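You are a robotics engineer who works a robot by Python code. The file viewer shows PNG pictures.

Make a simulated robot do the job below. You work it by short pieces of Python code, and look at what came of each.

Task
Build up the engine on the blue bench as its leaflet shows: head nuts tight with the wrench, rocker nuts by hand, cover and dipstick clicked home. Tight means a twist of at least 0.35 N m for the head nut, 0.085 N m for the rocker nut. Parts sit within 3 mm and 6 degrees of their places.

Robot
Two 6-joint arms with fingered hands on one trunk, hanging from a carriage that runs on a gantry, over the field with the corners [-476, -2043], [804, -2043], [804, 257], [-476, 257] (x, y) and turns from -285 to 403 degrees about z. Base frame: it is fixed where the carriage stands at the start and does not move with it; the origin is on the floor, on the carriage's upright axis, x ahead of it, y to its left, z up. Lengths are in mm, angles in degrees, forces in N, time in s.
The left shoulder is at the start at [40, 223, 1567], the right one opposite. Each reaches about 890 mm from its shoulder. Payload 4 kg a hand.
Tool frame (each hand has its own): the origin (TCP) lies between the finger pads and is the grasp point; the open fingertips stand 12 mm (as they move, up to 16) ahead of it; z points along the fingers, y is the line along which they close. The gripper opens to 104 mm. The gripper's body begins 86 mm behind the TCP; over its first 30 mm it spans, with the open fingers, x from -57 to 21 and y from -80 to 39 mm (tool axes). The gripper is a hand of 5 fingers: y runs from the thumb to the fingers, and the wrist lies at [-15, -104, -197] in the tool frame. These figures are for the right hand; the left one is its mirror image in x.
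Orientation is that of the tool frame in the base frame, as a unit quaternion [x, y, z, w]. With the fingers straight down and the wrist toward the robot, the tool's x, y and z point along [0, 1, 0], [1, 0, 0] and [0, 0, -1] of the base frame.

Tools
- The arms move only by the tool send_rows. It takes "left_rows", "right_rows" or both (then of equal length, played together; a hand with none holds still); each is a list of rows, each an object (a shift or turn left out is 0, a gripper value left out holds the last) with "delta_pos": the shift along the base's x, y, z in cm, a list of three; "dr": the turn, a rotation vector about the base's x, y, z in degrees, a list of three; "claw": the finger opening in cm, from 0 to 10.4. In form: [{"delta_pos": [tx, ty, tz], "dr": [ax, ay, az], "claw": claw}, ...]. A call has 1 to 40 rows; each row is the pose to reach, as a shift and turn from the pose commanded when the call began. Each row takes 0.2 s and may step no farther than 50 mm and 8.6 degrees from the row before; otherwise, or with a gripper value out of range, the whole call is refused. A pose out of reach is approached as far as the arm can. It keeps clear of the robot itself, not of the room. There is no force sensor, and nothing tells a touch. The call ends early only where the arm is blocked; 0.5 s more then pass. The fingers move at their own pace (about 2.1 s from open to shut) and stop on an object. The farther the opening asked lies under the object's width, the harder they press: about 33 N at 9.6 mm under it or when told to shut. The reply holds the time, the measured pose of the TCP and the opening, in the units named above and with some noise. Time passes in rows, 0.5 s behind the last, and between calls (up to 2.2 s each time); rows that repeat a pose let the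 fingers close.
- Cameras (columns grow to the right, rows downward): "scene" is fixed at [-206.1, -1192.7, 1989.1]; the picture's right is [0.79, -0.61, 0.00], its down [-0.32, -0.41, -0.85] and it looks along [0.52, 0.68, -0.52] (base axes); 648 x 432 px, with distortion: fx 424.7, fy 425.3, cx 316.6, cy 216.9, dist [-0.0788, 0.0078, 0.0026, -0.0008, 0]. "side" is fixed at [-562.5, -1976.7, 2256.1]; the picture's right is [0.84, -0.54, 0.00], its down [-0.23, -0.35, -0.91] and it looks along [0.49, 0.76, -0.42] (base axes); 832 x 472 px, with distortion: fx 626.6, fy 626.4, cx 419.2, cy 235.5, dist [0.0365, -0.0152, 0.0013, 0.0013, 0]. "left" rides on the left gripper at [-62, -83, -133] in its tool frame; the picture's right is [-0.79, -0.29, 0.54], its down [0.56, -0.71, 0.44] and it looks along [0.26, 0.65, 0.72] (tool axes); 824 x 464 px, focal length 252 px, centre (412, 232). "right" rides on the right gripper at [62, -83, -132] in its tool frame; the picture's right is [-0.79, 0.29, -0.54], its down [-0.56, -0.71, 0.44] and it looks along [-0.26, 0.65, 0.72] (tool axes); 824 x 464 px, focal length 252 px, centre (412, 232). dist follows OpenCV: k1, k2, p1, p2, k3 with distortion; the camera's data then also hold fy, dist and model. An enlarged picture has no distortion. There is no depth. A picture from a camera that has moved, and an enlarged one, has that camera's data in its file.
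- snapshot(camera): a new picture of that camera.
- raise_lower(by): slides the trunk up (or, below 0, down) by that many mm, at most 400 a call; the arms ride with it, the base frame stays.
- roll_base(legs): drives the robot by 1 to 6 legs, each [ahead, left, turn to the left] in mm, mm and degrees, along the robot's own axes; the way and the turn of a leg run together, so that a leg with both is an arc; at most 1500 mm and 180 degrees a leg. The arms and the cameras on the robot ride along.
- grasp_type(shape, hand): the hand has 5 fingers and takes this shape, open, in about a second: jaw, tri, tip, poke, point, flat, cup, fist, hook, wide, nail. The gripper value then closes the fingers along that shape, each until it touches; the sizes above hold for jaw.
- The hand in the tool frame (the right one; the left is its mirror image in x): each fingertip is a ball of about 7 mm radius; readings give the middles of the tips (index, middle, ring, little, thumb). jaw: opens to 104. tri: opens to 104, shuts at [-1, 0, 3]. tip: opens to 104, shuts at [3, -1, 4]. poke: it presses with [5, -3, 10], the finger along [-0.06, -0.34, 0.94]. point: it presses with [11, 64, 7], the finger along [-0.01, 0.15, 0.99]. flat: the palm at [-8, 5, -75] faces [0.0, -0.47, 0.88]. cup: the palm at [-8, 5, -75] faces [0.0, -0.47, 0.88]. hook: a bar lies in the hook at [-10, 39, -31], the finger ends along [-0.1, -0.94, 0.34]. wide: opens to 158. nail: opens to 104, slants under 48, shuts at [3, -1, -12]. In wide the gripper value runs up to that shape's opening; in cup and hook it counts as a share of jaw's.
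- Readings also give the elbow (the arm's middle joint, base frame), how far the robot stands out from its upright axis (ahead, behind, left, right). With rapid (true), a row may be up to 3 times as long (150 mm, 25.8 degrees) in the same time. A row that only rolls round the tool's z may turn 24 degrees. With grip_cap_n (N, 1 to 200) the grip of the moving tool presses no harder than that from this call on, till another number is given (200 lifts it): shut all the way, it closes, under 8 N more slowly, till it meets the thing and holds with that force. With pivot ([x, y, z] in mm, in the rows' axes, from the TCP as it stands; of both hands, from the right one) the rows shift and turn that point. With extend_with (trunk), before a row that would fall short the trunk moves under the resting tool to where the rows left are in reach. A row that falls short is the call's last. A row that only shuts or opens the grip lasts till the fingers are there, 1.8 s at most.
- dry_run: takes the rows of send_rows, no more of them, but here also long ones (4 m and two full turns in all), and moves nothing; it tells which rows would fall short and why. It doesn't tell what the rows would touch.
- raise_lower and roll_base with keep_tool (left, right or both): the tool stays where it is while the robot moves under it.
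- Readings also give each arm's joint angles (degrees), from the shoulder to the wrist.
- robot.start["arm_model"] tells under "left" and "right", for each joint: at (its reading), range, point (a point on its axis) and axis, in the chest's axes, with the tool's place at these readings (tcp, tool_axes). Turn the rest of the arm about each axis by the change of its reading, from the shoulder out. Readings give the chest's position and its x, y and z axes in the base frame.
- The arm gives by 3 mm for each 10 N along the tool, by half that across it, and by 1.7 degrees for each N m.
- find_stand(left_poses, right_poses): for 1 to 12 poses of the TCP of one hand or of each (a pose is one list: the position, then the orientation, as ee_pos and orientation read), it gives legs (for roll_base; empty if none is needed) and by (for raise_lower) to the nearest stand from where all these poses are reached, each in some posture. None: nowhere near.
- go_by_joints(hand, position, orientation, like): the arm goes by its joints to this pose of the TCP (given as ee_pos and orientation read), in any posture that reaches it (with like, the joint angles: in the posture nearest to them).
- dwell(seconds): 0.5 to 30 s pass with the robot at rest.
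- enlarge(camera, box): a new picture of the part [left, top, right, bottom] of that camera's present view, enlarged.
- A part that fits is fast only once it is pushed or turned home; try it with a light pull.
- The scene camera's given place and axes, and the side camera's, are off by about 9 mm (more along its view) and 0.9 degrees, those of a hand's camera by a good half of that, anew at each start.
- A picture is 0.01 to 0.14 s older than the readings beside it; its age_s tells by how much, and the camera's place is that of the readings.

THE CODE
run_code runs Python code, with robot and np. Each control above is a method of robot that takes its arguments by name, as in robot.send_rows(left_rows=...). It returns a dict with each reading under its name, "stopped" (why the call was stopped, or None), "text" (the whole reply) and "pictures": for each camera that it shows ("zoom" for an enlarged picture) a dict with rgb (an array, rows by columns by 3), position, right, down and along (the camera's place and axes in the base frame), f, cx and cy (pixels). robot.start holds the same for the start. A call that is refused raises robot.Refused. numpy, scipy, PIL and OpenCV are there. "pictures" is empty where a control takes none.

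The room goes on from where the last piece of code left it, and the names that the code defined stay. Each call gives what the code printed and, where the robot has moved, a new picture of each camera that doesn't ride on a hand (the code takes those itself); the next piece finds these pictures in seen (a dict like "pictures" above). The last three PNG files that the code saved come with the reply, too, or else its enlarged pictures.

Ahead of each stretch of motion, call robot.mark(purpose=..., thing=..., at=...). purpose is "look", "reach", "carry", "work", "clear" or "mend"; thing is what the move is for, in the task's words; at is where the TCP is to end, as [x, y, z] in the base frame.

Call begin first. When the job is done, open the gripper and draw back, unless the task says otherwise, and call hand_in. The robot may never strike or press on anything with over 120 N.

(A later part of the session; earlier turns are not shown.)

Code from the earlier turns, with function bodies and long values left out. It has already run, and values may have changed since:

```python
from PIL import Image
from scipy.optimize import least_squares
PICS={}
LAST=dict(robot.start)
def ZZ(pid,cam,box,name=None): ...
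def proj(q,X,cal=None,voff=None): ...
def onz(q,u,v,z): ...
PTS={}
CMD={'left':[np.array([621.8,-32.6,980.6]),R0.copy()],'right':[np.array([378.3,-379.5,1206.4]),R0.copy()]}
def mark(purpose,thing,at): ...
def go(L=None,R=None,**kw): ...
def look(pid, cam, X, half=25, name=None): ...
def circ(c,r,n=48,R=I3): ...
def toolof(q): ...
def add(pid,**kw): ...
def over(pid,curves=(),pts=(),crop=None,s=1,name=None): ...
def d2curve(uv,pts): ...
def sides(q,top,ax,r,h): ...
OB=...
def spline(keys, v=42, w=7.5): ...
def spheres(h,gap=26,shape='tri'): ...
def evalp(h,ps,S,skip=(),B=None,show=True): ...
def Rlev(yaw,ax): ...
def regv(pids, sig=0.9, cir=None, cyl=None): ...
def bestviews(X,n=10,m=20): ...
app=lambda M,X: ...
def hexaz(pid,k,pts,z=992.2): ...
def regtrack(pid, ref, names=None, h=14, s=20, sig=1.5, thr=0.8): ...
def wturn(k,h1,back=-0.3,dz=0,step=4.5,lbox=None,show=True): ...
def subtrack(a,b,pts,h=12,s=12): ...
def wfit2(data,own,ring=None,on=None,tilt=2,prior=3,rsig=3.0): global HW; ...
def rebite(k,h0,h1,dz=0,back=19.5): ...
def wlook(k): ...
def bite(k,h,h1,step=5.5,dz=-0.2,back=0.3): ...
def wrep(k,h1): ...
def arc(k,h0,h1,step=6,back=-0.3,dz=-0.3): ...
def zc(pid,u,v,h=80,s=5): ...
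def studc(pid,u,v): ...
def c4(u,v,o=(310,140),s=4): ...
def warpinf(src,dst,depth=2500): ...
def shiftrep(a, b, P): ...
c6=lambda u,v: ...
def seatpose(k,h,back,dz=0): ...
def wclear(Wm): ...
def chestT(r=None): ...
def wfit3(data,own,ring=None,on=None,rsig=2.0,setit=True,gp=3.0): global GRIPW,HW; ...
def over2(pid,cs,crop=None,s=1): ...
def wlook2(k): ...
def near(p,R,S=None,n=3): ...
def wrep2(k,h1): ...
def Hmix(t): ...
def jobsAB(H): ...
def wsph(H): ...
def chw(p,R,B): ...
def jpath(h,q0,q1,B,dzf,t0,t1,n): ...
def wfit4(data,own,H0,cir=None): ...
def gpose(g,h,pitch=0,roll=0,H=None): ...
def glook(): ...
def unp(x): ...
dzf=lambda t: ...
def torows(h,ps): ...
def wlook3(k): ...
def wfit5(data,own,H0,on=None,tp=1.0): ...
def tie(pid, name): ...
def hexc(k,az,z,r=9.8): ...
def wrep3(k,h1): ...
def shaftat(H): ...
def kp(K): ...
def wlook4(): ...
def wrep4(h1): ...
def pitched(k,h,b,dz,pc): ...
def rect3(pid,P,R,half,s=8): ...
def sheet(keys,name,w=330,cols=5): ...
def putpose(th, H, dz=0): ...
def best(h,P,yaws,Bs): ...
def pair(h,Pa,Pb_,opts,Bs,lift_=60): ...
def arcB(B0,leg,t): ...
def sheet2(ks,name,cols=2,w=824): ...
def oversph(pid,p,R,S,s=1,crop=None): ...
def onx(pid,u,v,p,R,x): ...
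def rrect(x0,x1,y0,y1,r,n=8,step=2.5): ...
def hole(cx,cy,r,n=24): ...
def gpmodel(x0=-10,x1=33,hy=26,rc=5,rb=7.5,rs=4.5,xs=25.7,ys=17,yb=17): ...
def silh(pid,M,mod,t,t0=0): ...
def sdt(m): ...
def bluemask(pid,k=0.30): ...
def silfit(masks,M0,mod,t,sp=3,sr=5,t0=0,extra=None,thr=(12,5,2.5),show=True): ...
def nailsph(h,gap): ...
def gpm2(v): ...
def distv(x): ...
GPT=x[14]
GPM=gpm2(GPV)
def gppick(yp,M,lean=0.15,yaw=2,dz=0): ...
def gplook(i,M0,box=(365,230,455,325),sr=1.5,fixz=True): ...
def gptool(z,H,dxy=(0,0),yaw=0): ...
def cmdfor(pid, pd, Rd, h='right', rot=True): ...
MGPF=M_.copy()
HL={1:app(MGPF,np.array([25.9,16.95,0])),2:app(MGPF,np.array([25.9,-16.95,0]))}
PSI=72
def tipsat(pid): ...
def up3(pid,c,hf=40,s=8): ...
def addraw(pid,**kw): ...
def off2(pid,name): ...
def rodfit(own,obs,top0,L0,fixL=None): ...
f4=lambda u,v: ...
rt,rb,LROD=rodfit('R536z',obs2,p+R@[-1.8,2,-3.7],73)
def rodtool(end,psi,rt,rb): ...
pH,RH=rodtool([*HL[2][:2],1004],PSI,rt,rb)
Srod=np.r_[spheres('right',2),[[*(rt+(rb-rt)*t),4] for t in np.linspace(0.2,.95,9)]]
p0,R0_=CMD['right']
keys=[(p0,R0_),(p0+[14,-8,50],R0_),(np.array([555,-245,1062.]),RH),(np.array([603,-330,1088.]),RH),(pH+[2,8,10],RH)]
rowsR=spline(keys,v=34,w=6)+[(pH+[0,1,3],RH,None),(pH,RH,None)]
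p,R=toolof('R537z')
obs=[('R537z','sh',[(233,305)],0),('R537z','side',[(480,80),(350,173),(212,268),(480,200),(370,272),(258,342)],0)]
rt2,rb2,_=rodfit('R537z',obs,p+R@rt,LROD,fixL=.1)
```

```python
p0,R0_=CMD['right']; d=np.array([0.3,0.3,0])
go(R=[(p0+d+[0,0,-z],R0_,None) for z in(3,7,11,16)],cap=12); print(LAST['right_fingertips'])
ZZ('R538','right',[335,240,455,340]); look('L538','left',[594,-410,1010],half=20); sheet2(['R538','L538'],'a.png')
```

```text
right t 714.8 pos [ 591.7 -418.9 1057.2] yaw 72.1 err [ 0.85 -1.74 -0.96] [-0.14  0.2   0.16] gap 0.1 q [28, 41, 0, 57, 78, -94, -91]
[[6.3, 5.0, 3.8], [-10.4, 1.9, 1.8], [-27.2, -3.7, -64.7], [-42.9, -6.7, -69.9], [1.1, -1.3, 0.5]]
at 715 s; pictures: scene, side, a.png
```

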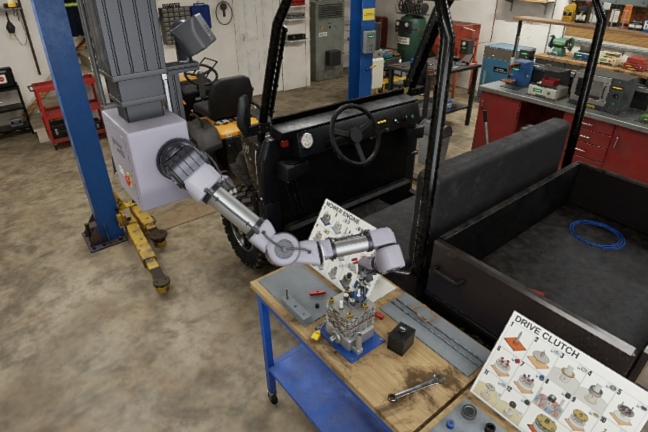

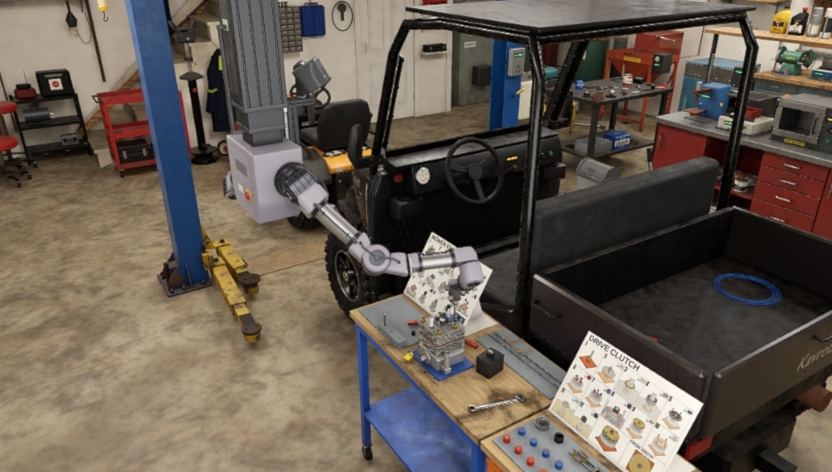

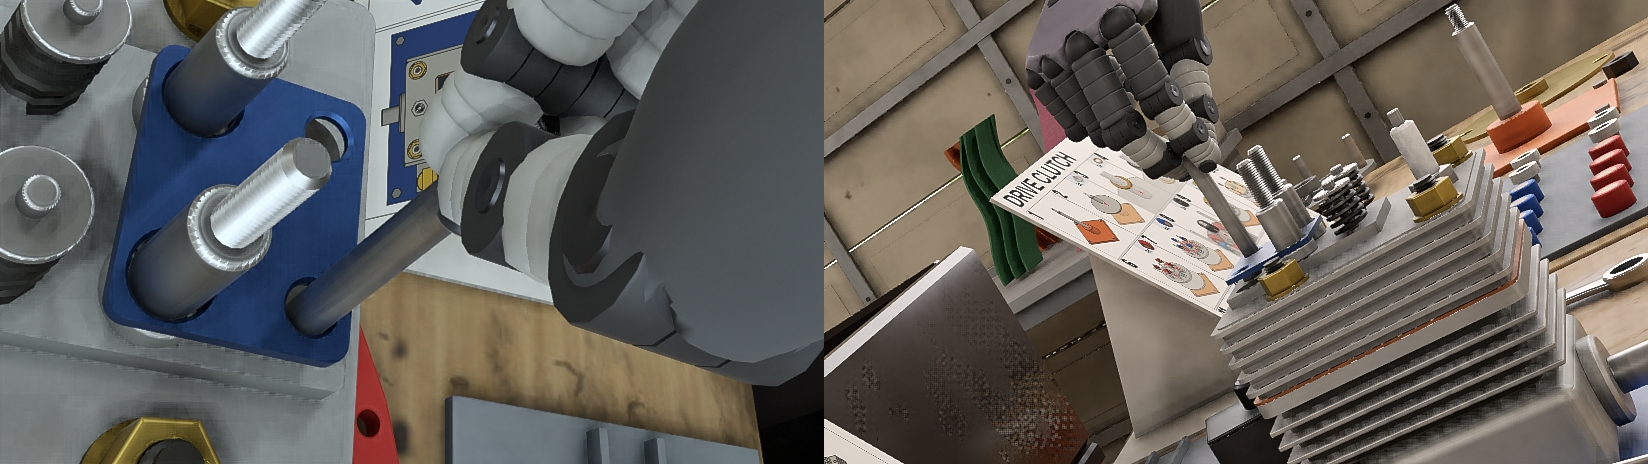

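```python
ZZ('R538z','right',[360,280,420,330]); ZZ('R538t','right',[390,230,460,290]); look('D538','side',[594,-410,1030],half=20); look('S538','scene',[594,-410,1030],half=20)
sheet2(['R538z','R538t'],'a.png')
Image.fromarray(PICS['L538']['rgb']).crop((290,80,520,310)).resize((1000,1000),Image.BICUBIC).save('b.png')
a,oa=up3('D538',proj('D538',np.array([594,-415,1035.])),55,6); b,ob=up3('S538',proj('S538',np.array([594,-415,1035.])),55,6); Image.fromarray(np.hstack([a,b])).save('c.png'); print(oa,ob)
```

```text
(365, 151) (272, 131)
at 715 s; pictures: a.png, b.png, c.png
```

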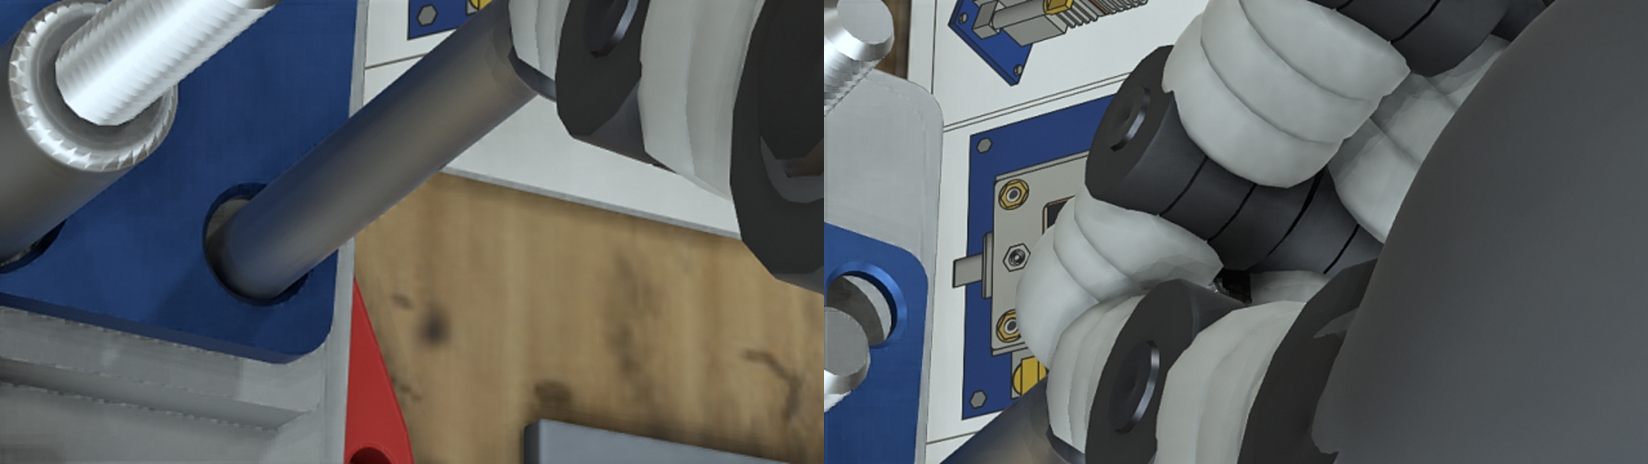

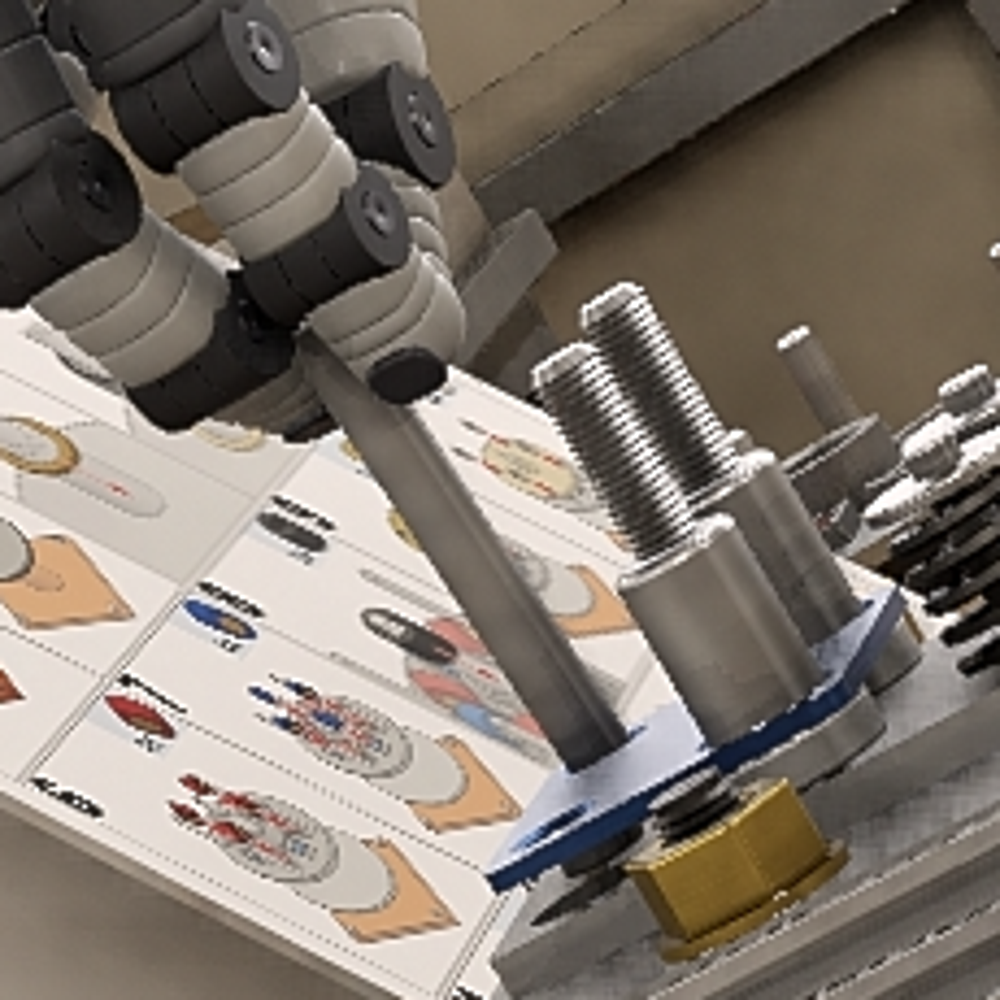

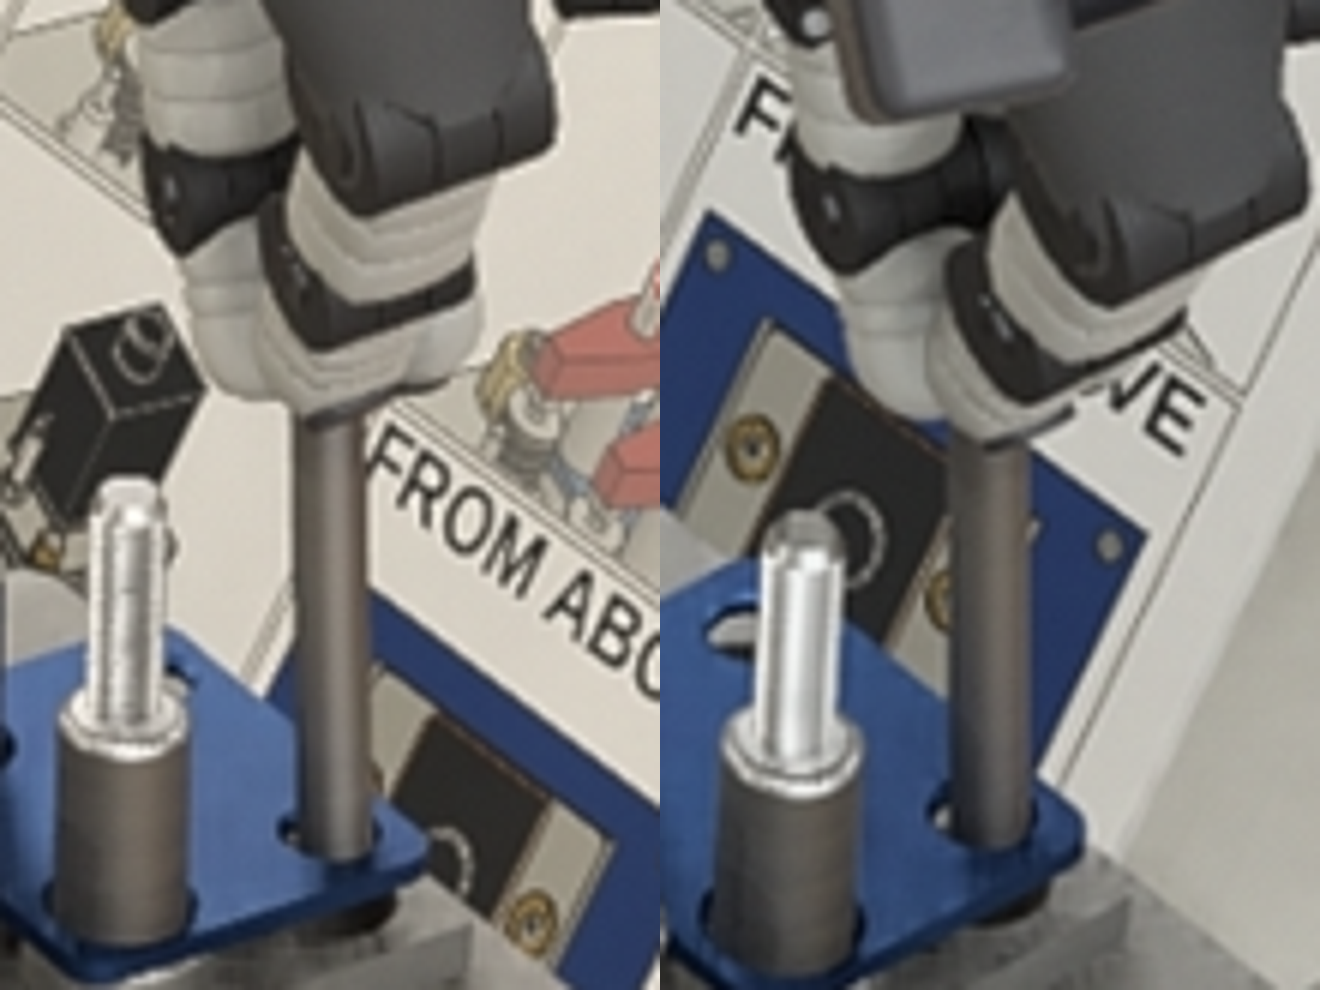

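```python
add('R538',Fr2=(309,159),Fv2=(40,193),H1=(330,137)); add('R538z',H2=(260,245)); regv(['R538','R538z'],sig=2)
fL=lambda u,v:(u*.23+290,v*.23+80); fD=lambda u,v:(u/6+oa[0],v/6+oa[1]); fS=lambda u,v:((u-660)/6+ob[0],v/6+ob[1])
addraw('L538',Fr2=fL(613,290)); addraw('D538',Fr2=fD(127,492)); addraw('S538',Fr2=fS(802,535))
dL,dD,dS=off2('L538','Fr2'),off2('D538','Fr2'),off2('S538','Fr2'); print(dL,dD,dS, np.array(proj('L538',HL[2])+dL-[290,80])/.23,(proj('D538',HL[2])+dD-oa)*6,(proj('S538',HL[2])+dS-ob)*6+[660,0])
p,R=toolof('R538z')
obs=[('R538z','side',[(500,0),(370,102),(250,196),(530,100),(440,172),(320,262)],0),
('L538','side',[fL(340,425),fL(450,585),fL(565,760),fL(445,455),fL(540,603),fL(620,728)],dL),
('D538','side',[fD(292,450),fD(298,800),fD(366,450),fD(371,800)],dD),('S538','side',[fS(946,470),fS(950,800),fS(1029,470),fS(1030,800)],dS),('R538t','top',[(406,288)],0)]
def rodfit2(own,obs,top0,sp=5):
    def geo(x): ax=np.array([x[3],x[4],1.]); ax/=np.linalg.norm(ax); return x[:3],ax
    def res(x):
        top,ax=geo(x); out=[(top-top0)/sp,x[3:5]/.3]
        for pid,k,pts,d in obs:
            pts=np.array(pts,float)-d; w=1.5 if pid[0]=='R' else .5
            if k=='top': out.append((proj(pid,top)-pts[0])/12)
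            if k=='side':
                s=[d2curve(proj(pid,c),pts) for c in sides(pid,top,ax,4.0,LROD)]; out.append(np.where(np.abs(s[0])<np.abs(s[1]),s[0],s[1])/w)
        return np.concatenate(out)
    s=least_squares(res,np.r_[top0,0,0],loss='soft_l1'); top,ax=geo(s.x); p,R=toolof(own)
    print('top',top.round(1),'end',(top-LROD*ax).round(1),'at plate',(top-ax*(top[2]-994.5)/ax[2]).round(1),'lean',np.degrees(s.x[3:5]).round(1),'res',s.fun.round(1)); 
    a,b=R.T@(top-p),R.T@(top-LROD*ax-p); print('in tool',a.round(1),b.round(1)); return a,b
a_,b_=rodfit2('R538z',obs,p+R@rt2); print(p,HL[2])
```

```text
R538 off [-0.03  0.96 -0.41] [0.06 0.02 0.28] res [ 1.1  1.8 -0.6  1.4 -2.9 -0.6  0.3 -1.6]
[ 0.98 -1.43] [0.76 0.4 ] [1.27 0.85] [610.5  743.97] [324.96 824.84] [977.79 810.99]
top [ 596.1 -409.  1062. ] end [ 595.3 -414.7  987.4] at plate [ 595.3 -414.1  994.5] lean [0.7 4.3] res [ 0.3  0.9  0.1  0.   0.3 -1.   0.8  2.4  2.3 -0.1 -0.2 -0.2 -2.6 -3.3  0.6  0.8  1.  -0.8 -1.5  0.6  0.  -0.4 -2.6 -0.5 -2.   0.1  0.1]
in tool [-2.5  8.7 -4. ] [-3.6 -4.2 69.8]
[ 591.25 -416.14 1057.22] [ 593.63 -415.14  995.63]
at 715 s; pictures: none, as the robot has not moved
```

```python
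p0,R0_=CMD['right']; d=np.array([-2.3,-4.8,0])
rows=[(p0+d*.6+[0,0,-2],R0_,None),(p0+d+[0,0,-7],R0_,None)]+[(p0+d+[0,0,-z],R0_,None) for z in(15,24,32,38)]
print(near(rows[-1][0]+(p-p0),R0_,spheres('right',16),3))
go(R=rows,cap=12); print(LAST['right_fingertips'])
ZZ('R539','right',[345,215,465,315]); look('L539','left',[594,-410,1010],half=20); look('D539','side',[594,-410,1010],half=20); look('S539','scene',[594,-410,1010],half=20); sheet2(['R539','L539','D539','S539'],'a.png')
```

```text
[(7.1, 'pd2', [8.0, 16.0, 4.0], [586.0, -403.0, 1017.0]), (9.9, 'rs2', [8.0, 16.0, 4.0], [586.0, -403.0, 1017.0]), (10.9, 'rs1', [10.0, 32.0, -21.0], [589.0, -389.0, 1043.0])]
right t 716.5 pos [ 589.3 -423.  1019.6] yaw 72.2 err [ 0.75 -1.04 -0.56] [-0.16  0.09  0.15] gap 0.1 q [32, 38, 0, 45, 74, -92, -100]
[[6.4, 4.5, 3.0], [-10.4, 1.9, 1.8], [-27.2, -3.7, -64.7], [-42.9, -6.7, -69.9], [0.3, 0.7, 0.1]]
at 717 s; pictures: scene, side, a.png
```

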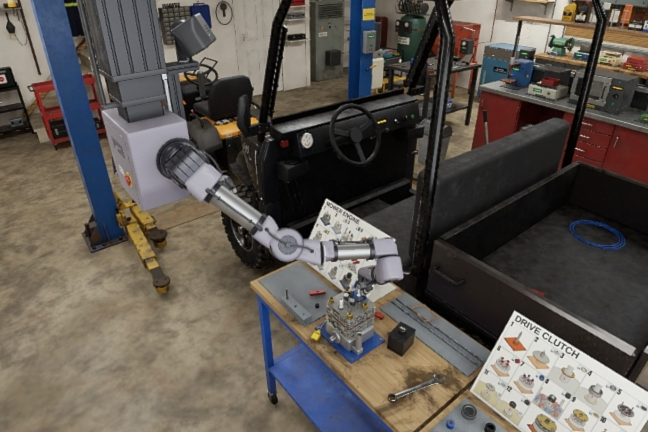

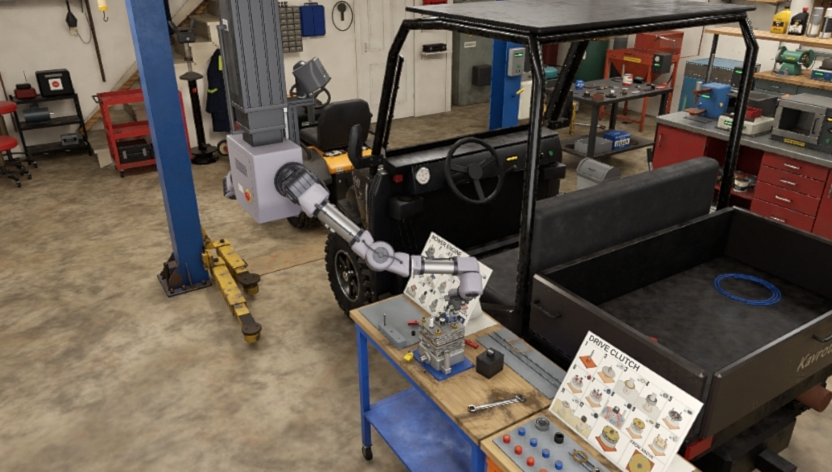

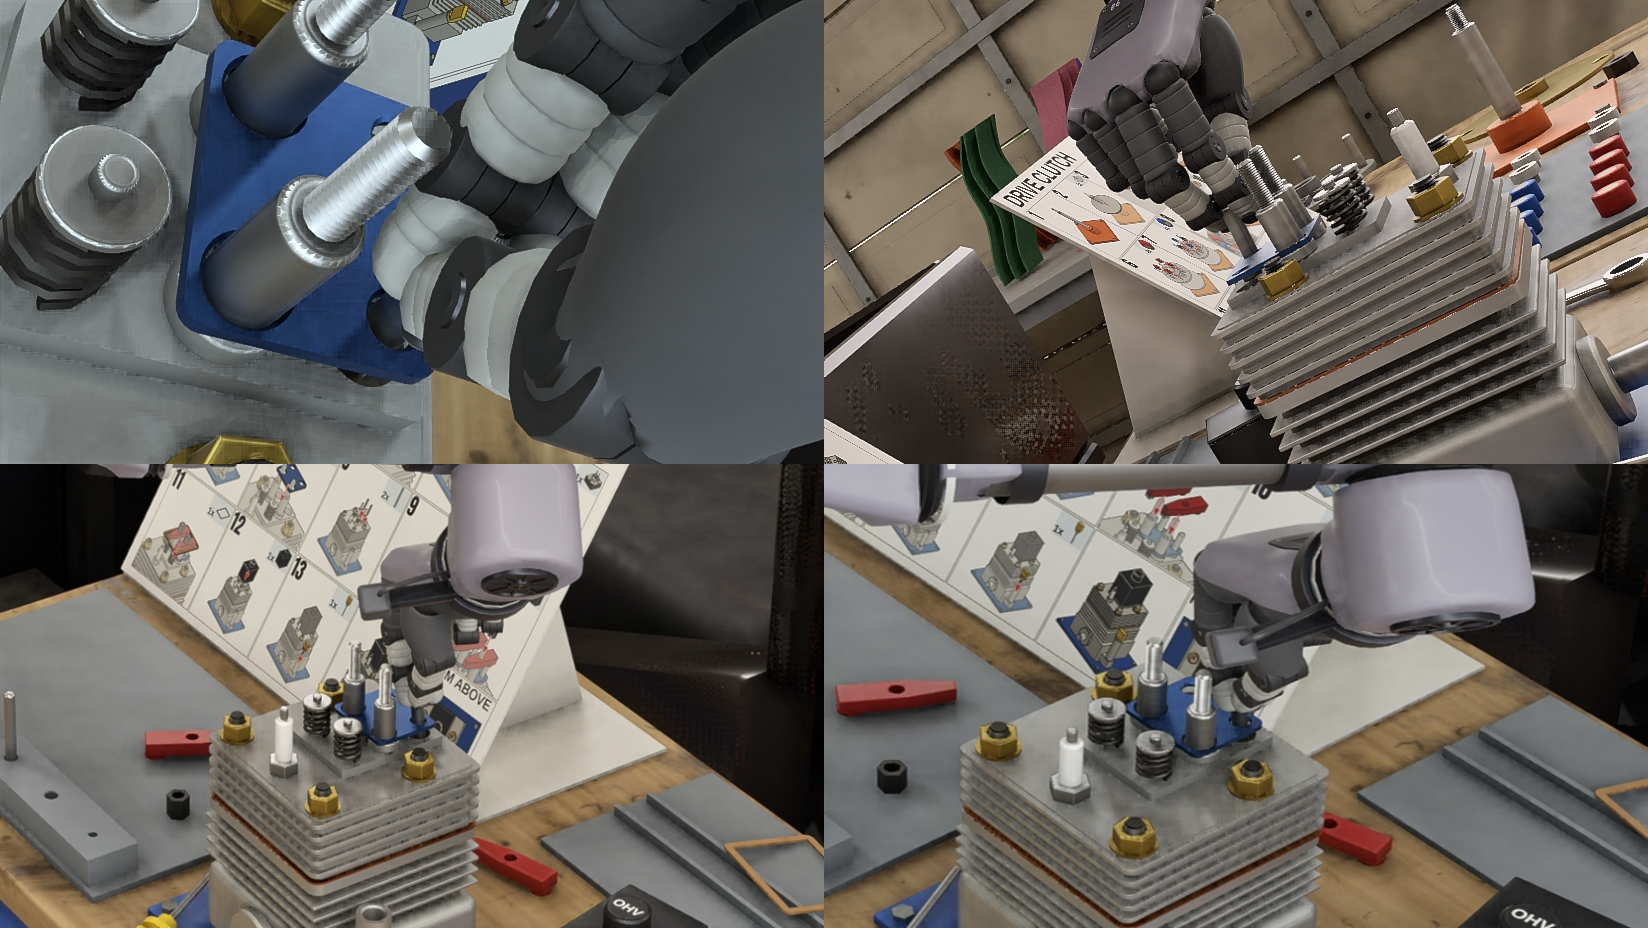

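```python
p0,R0_=CMD['right']
go(R=[(p0+[0,0,-3],R0_,None),(p0+[0,0,-3],R0_,24)],cap=12); print(LAST['right_fingertips'])
ZZ('R540','right',[345,215,465,315])
mark('clear','push rod',p0+[8,10,55])
go(R=[(p0+[0.5,1,8],R0_,None),(p0+[2,3,28],R0_,None),(p0+[6,14,52],R0_,None)])
ZZ('R541','right',[335,250,455,350]); look('L541','left',[594,-410,1010],half=20); look('D541','side',[594,-410,1010],half=20); sheet2(['R540','R541','L541','D541'],'a.png')
```

```text
right t 718.0 pos [ 588.5 -423.4 1018.1] yaw 72.2 err [-0.05 -1.44  0.94] [-0.16  0.09  0.15] gap 26.0 q [32, 38, 0, 44, 73, -92, -100]
[[7.8, 20.4, 4.0], [-10.0, 21.5, 4.0], [-25.8, -7.1, -55.2], [-41.5, -9.9, -61.9], [-0.7, -20.7, 2.7]]
right t 719.1 pos [ 594.2 -408.6 1072.1] yaw 72.1 err [-0.35 -0.64 -0.06] [-0.25  0.22  0.16] gap 26.0 q [26, 42, 0, 63, 79, -94, -87]
at 719 s; pictures: scene, side, a.png
```

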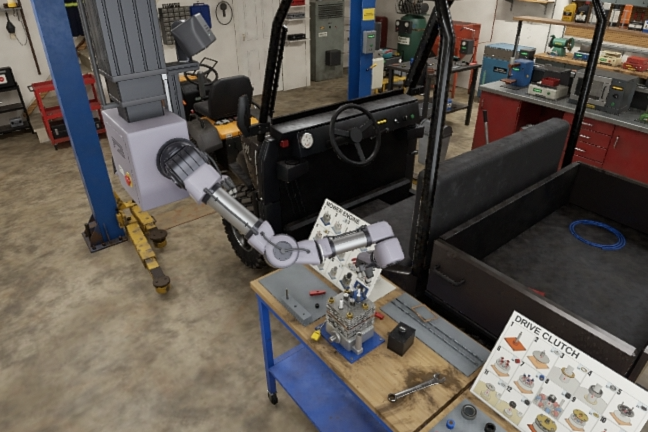

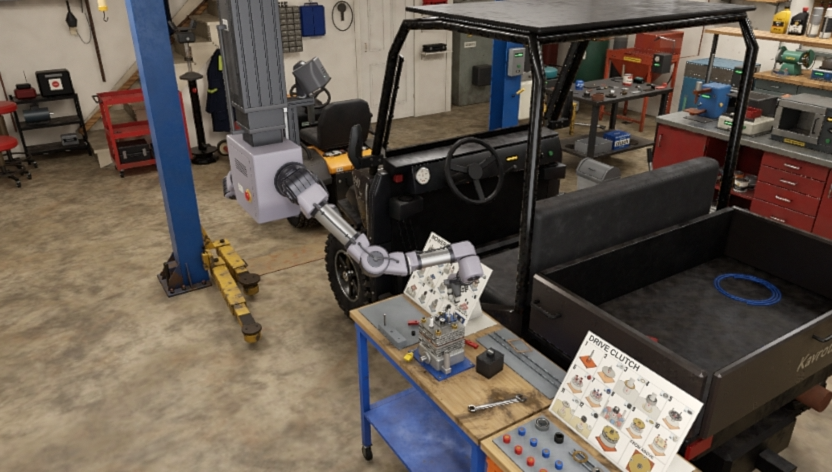

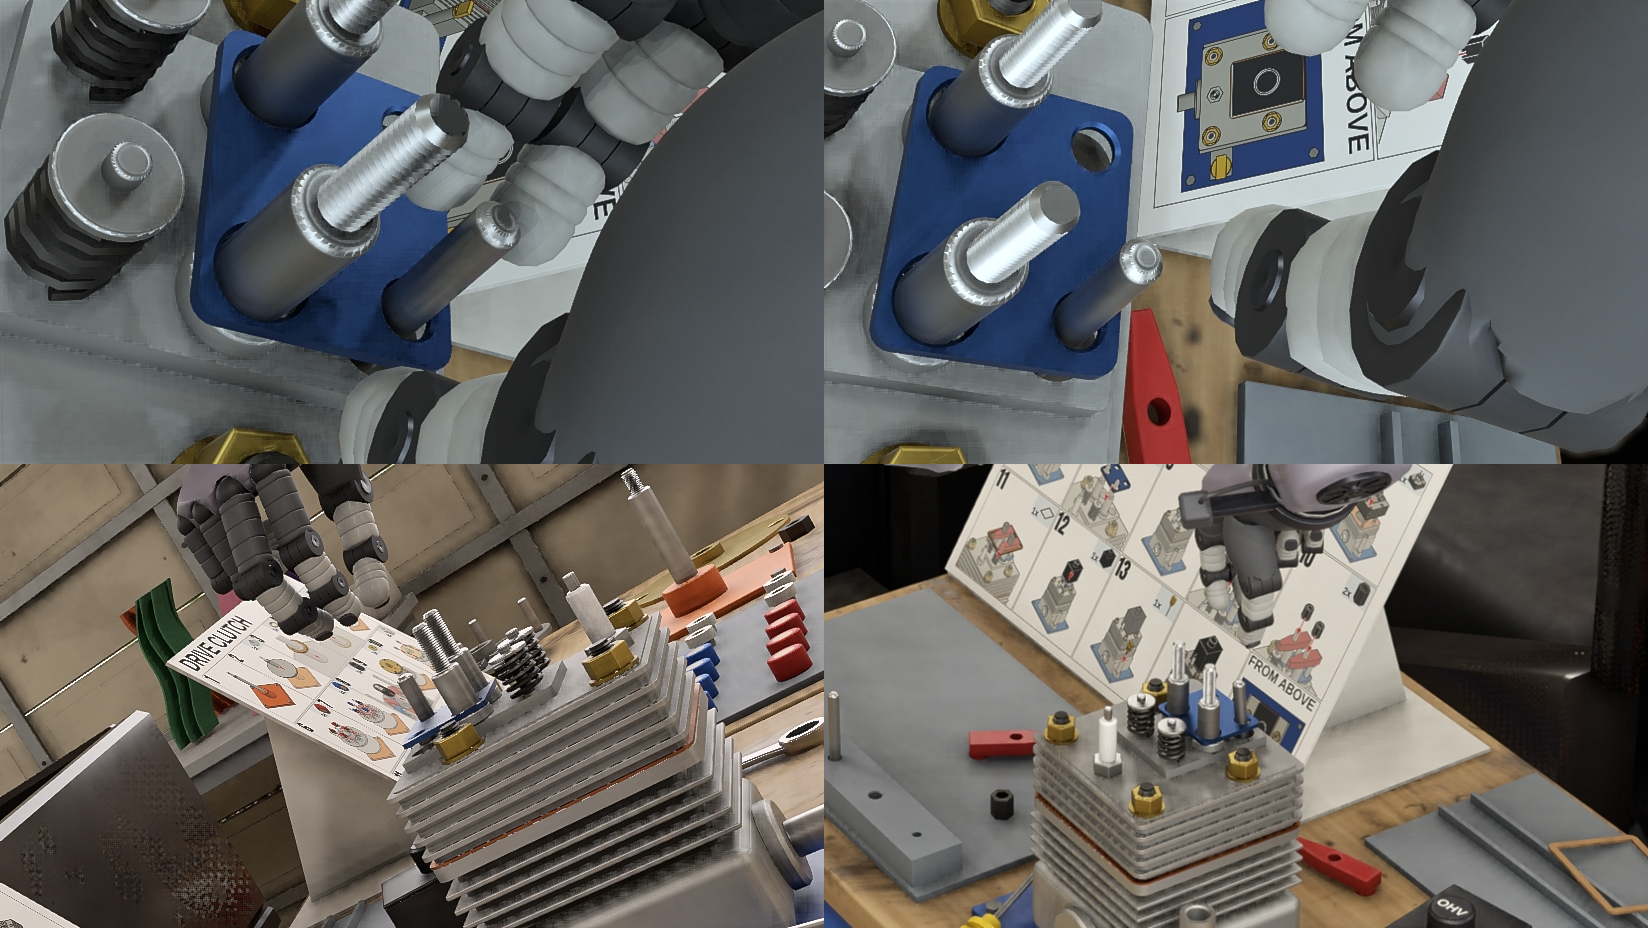

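```python
add('R540',Fr2=(452,113),Fv2=(130,160),Fv1=(-999,-999)) if False else add('R540',Fr2=(452,113),Fv2=(130,160)); regv(['R540'],sig=1.5)
add('R541',Fr2=(236,203),Fv1=(24,33),H1=(273,147)); regv(['R541'],sig=1.5)
Image.fromarray(PICS['L541']['rgb']).crop((340,130,540,330)).resize((1000,1000),Image.BICUBIC).save('a.png')
for z in(1018,1019.4,1021,1023): print(z,onz('R540',507.5,220.5,z).round(1),onz('R541',322.5,258.5,z).round(1))
```

```text
R540 off [-0.38  0.84 -0.83] [ 0.01  0.01 -0.  ] res [-0.2  0.2  0.1 -0.2]
R541 off [-0.09  0.92 -0.33] [-0.03  0.   -0.03] res [-0.2 -0.8  0.2 -0.2 -0.   4.1]
1018 [ 596.4 -408.  1018. ] [ 595.1 -409.4 1018. ]
1019.4 [ 595.3 -409.  1019.4] [ 594.4 -409.9 1019.4]
1021 [ 594.  -410.1 1021. ] [ 593.6 -410.6 1021. ]
1023 [ 592.4 -411.6 1023. ] [ 592.6 -411.4 1023. ]
at 719 s; pictures: a.png
```

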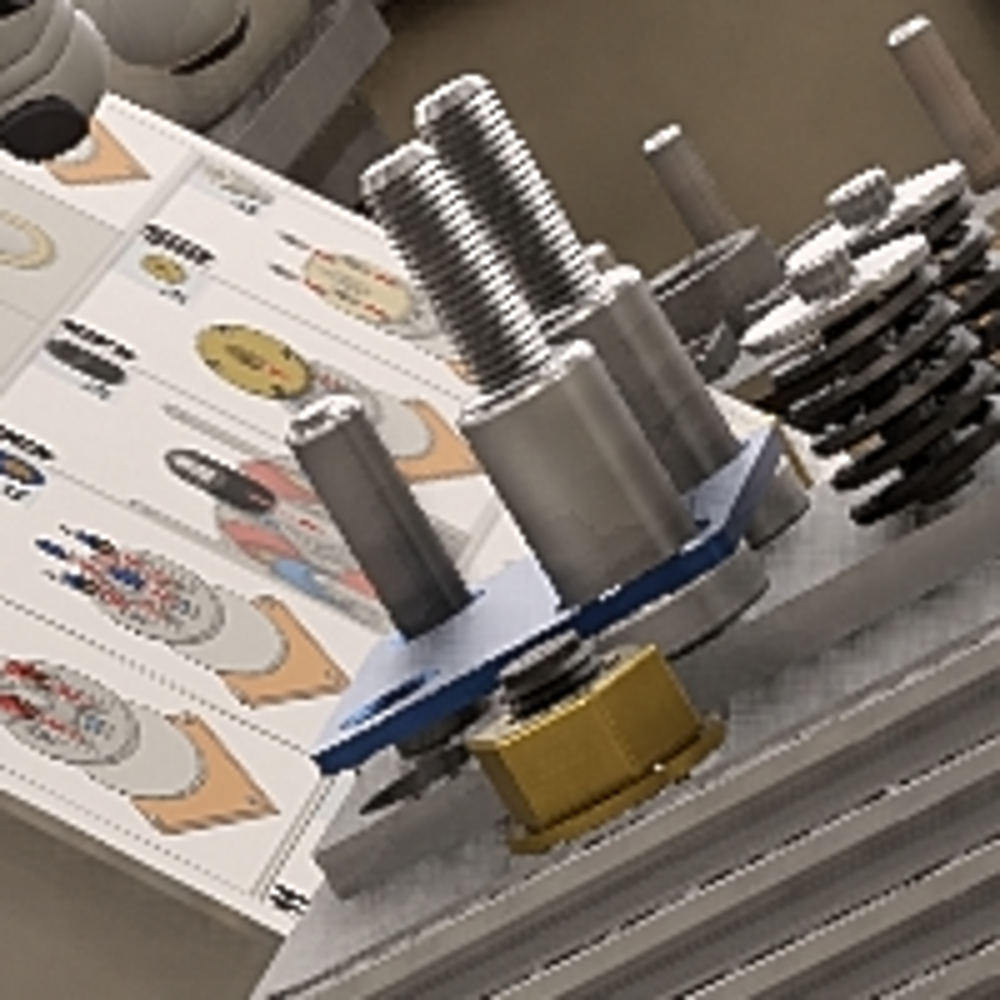

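```python
for v in bestviews([594,-415,948],n=400):
    k=v[1]
    try: n=int(''.join(c for c in k[1:] if c.isdigit()))
    except: n=-1
    if n<70 and v[0]>3: print(v)
print({k:np.round(v,1).tolist() for k,v in PTS.items() if 480<v[0]<620 and -470<v[1]<-330 and v[2]<985})
```

```text
(9.69, 'L47', [259.0, 195.0], 'az -2 el 48')
(9.49, 'L46', [297.0, 214.0], 'az -2 el 50')
(9.13, 'L45', [337.0, 254.0], 'az -2 el 52')
(8.24, 'L33', [80.0, 381.0], 'az 21 el 45')
(4.67, 'R14', [369.0, 434.0], 'az 63 el 21')
(4.67, 'R21', [494.0, 287.0], 'az 63 el 21')
(4.66, 'R18', [470.0, 162.0], 'az 63 el 21')
(4.66, 'R20', [498.0, 286.0], 'az 63 el 21')
(4.66, 'R22', [502.0, 287.0], 'az 63 el 21')
(4.65, 'R15', [374.0, 442.0], 'az 63 el 21')
(4.65, 'R16', [394.0, 394.0], 'az 63 el 21')
(4.65, 'R23', [503.0, 288.0], 'az 63 el 21')
(4.62, 'R17', [474.0, 163.0], 'az 63 el 21')
(4.62, 'R26', [414.0, 217.0], 'az 63 el 20')
(4.62, 'R27', [630.0, 244.0], 'az 63 el 21')
(4.59, 'R25', [423.0, 216.0], 'az 63 el 21')
(4.58, 'R24', [426.0, 214.0], 'az 63 el 20')
(3.21, 'L66', [171.0, 312.0], 'az -73 el 20')
(3.17, 'L65', [224.0, 412.0], 'az -73 el 20')
{'h1': [593.8, -381.4, 934.7], 'cbC': [573.1, -445.7, 934.3], 'cbA': [501.5, -350.3, 934.3], 'h2': [594.0, -414.9, 934.3], 'tp2': [587.7, -415.7, 956.3], 'tp1': [594.0, -381.2, 946.7]}
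at 719 s; pictures: none, as the robot has not moved
```

```python
ims=[]
for k in ['L47','L33','R21','L66']:
    ims.append(np.array(over(k,[circ(np.array([594,y,z]),4,40) for y in(-381,-415) for z in(946,934.3)]).resize((824,464))))
Image.fromarray(np.vstack([np.hstack(ims[:2]),np.hstack(ims[2:])])).save('a.png')
```

```text
at 719 s; pictures: a.png
```

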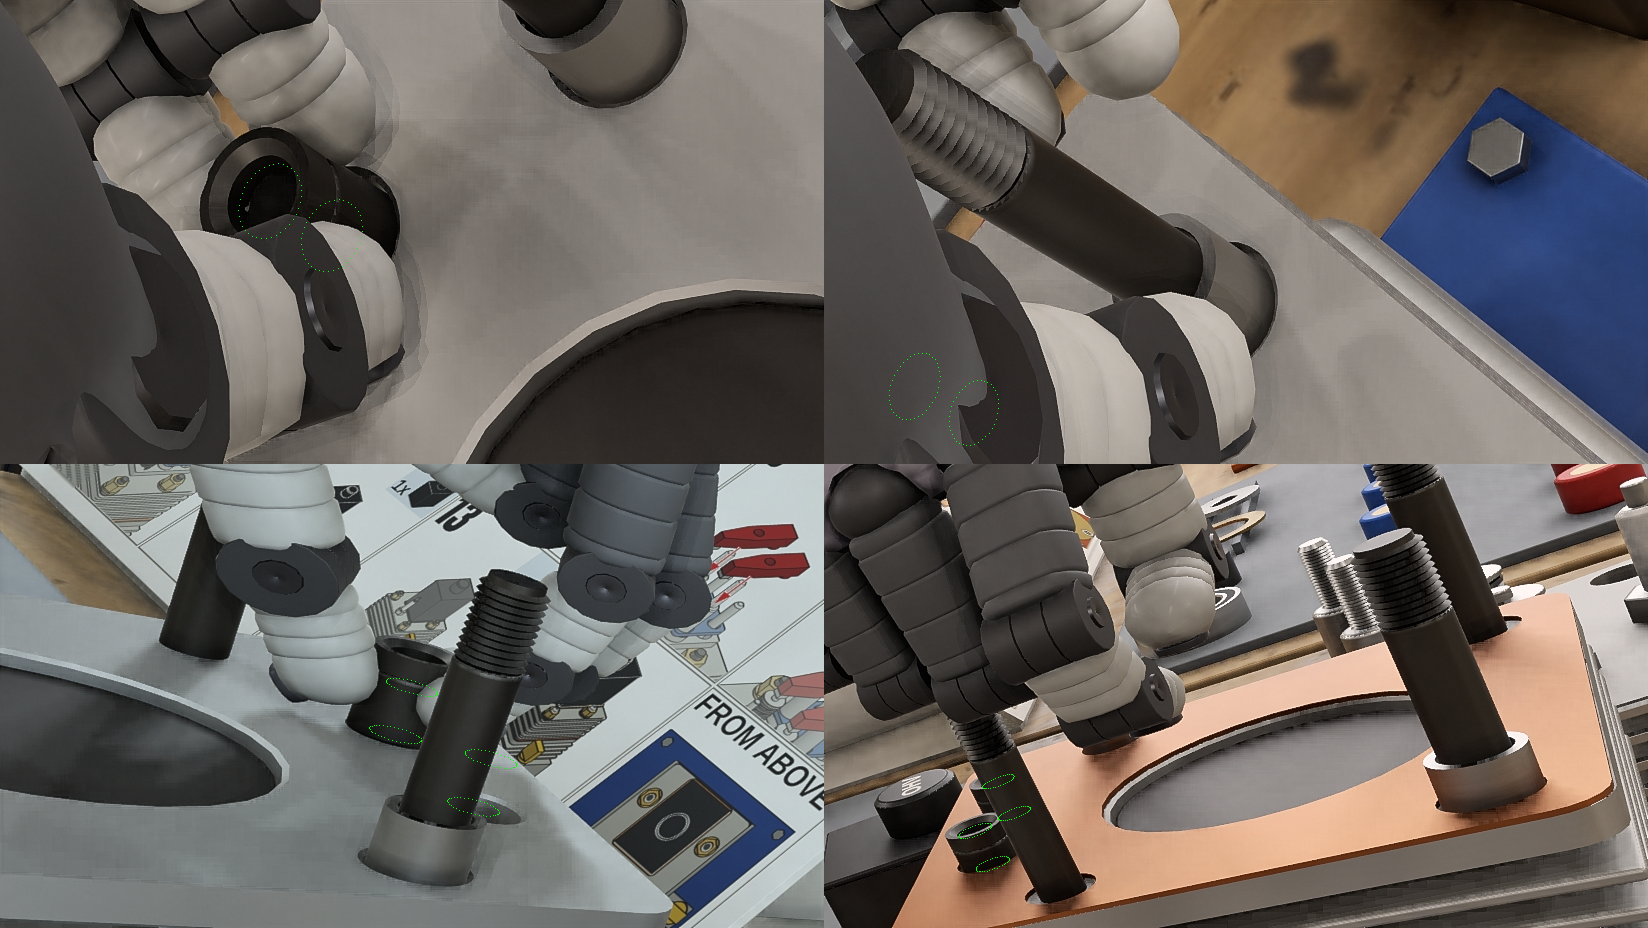

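```python
M_=silfit({'R541':bluemask('R541',.25)},MGPF,GPM,GPT,sr=3,sp=2,extra=lambda M:[(M[2,3]-995.4)/.1]); print(app(M_,np.array([[25.9,-16.95,0],[0,0,0]])))
p,R=toolof('R541'); e=CMD['right'][0]-p; R0_=CMD['right'][1]
pa=np.array([593.6,-411.5,1013])-R@[-1.4,9,4]; pb=np.array([593.9,-417.9,1013])-R@[-1.4,14.4,4]
print(pa,pb,e,near(pa,R,spheres('right',26),3),near(pb,R,spheres('right',26),2))
mark('mend','push rod',pb)
rows=[(pa+e+[1,3,34],R0_,None),(pa+e+[0,0,16],R0_,None),(pa+e+[0,0,4],R0_,None),(pa+e,R0_,None)]+[(pa+(pb-pa)*t+e,R0_,None) for t in(.3,.5,.68,.84,1)]
go(R=rows)
ZZ('R542','right',[345,200,465,300]); look('L542','left',[594,-410,1010],half=20); look('D542','side',[594,-410,1010],half=20); look('S542','scene',[594,-410,1010],half=20); sheet2(['R542','L542','D542','S542'],'a.png')
```

```text
fit shift [-0.2  0.4 -0. ] [0.1 0.7 1.2] inliers 117/156 rms 0.82
[[ 593.78 -414.27  995.23]
 [ 567.67 -397.63  995.37]]
[ 589.45 -419.97 1016.16] [ 588.12 -431.5  1015.66] [ 0.13  0.12 -0.58] [(9.9, 'nC', [0.0, -20.0, 4.0], [583.0, -439.0, 1011.0]), (10.0, 'sC', [0.0, -20.0, 4.0], [583.0, -439.0, 1011.0]), (10.6, 'gplate', [8.0, 20.0, 4.0], [588.0, -398.0, 1014.0])] [(5.0, 'pd2', [8.0, 20.0, 4.0], [587.0, -409.0, 1014.0]), (8.0, 'rs2', [8.0, 20.0, 4.0], [587.0, -409.0, 1014.0])]
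right t 721.2 pos [ 588.4 -433.  1012.9] yaw 72.1 err [ 0.15 -1.62 -2.18] [-0.12  0.31  0.16] gap 26.9 q [38, 38, 0, 34, 70, -92, -106]
at 721 s; pictures: scene, side, a.png
```

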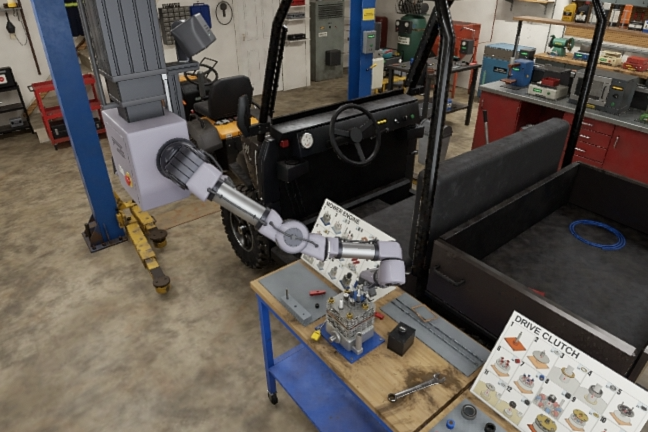

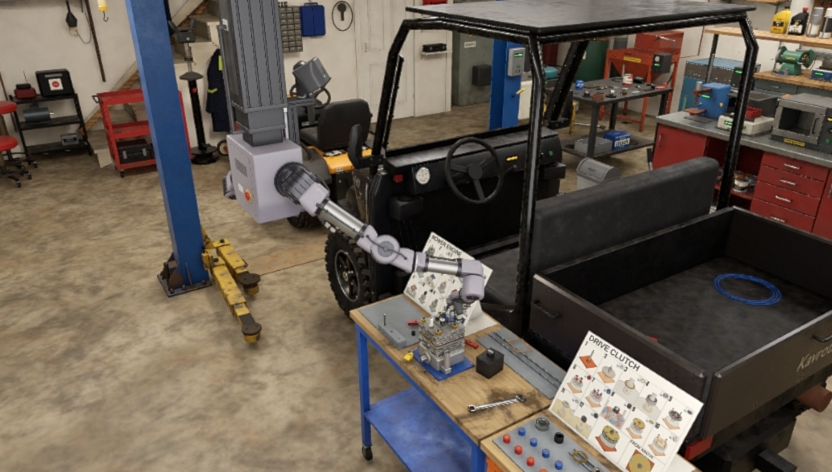

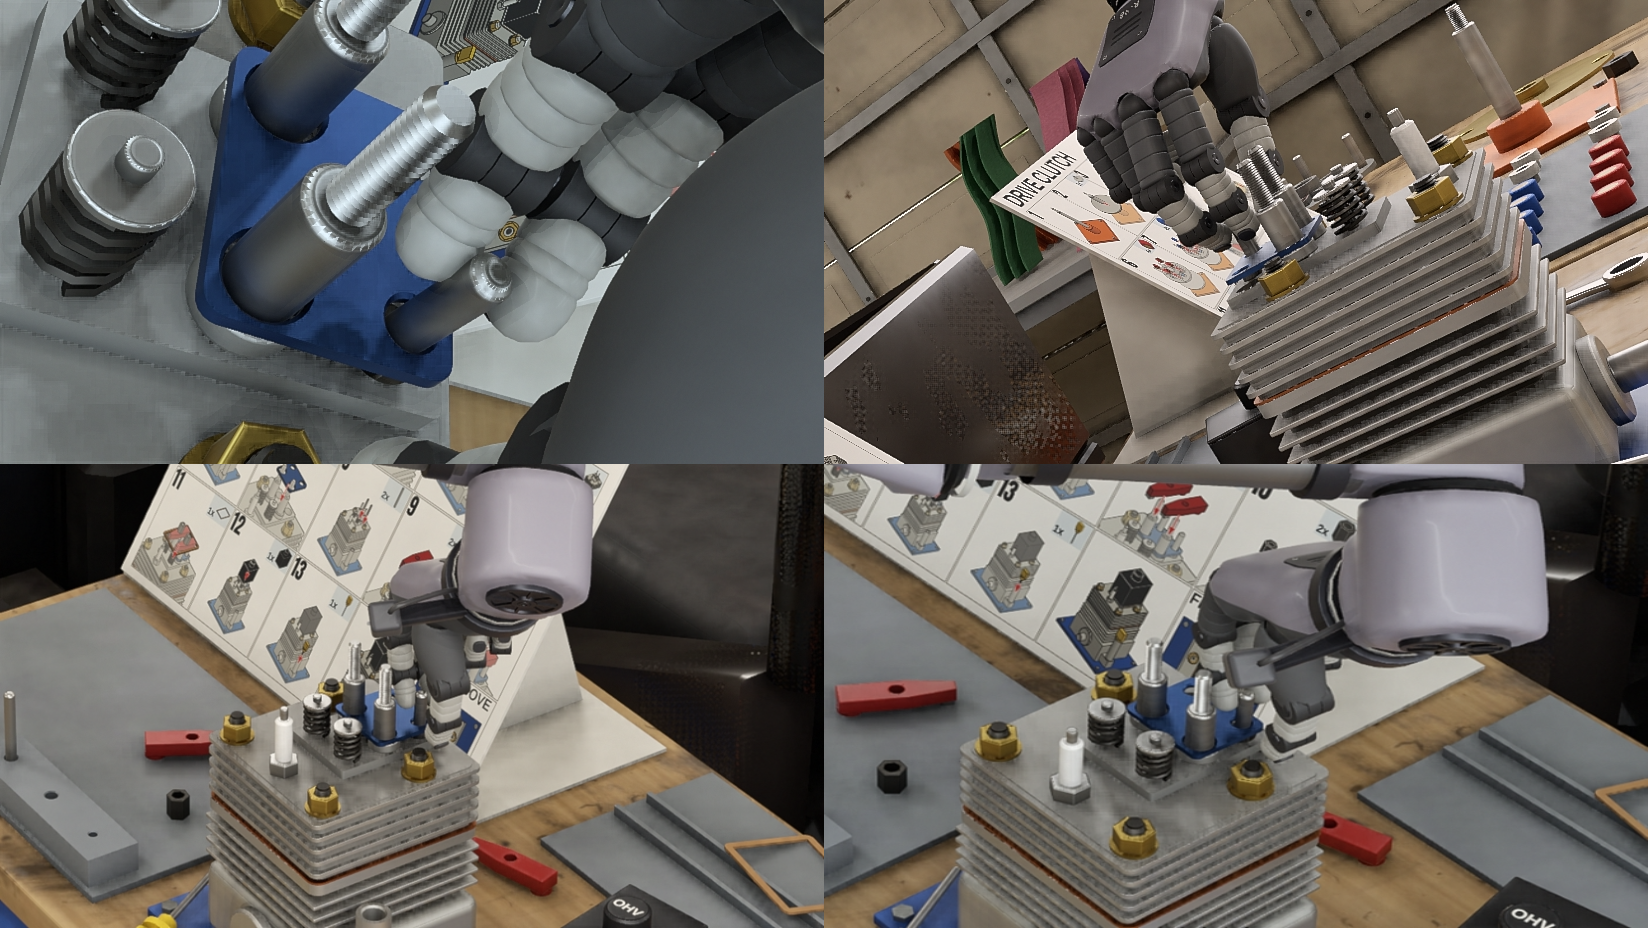

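```python
add('R542',Fr2=(457,104),Fv2=(144,155)); regv(['R542'],sig=1.5)
for z in(1012,1014,1016,1018,1020): print(z,onz('R542',497.5,276.5,z).round(1))
a,oa=up3('D542',proj('D542',np.array([585,-415,1015.])),45,7); b,ob=up3('S542',proj('S542',np.array([585,-415,1015.])),45,7)
a2,oa2=up3('D541',proj('D541',np.array([585,-415,1015.])),45,7)
Image.fromarray(np.hstack([a,b,a2])).save('a.png'); print(oa,ob,oa2)
M_=silfit({'R542':bluemask('R542',.25)},MGPF,GPM,GPT,sr=3,sp=2,extra=lambda M:[(M[2,3]-995.4)/.1]); print(app(M_,np.array([[25.9,-16.95,0],[25.9,16.95,0],[0,0,0]])))
```

```text
R542 off [ 0.6   1.14 -0.18] [ 0.03  0.01 -0.02] res [-0.1  0.8  0.1 -0.9]
1012 [ 598.  -413.6 1012. ]
1014 [ 596.4 -415.1 1014. ]
1016 [ 594.9 -416.6 1016. ]
1018 [ 593.3 -418.  1018. ]
1020 [ 591.7 -419.5 1020. ]
(365, 171) (272, 154) (365, 171)
fit shift [-0.3 -0.2 -0. ] [ 0.3  0.4 -1.5] inliers 92/156 rms 0.88
[[ 592.83 -416.06  995.35]
 [ 594.02 -382.19  995.51]
 [ 567.54 -398.22  995.37]]
at 721 s; pictures: a.png
```

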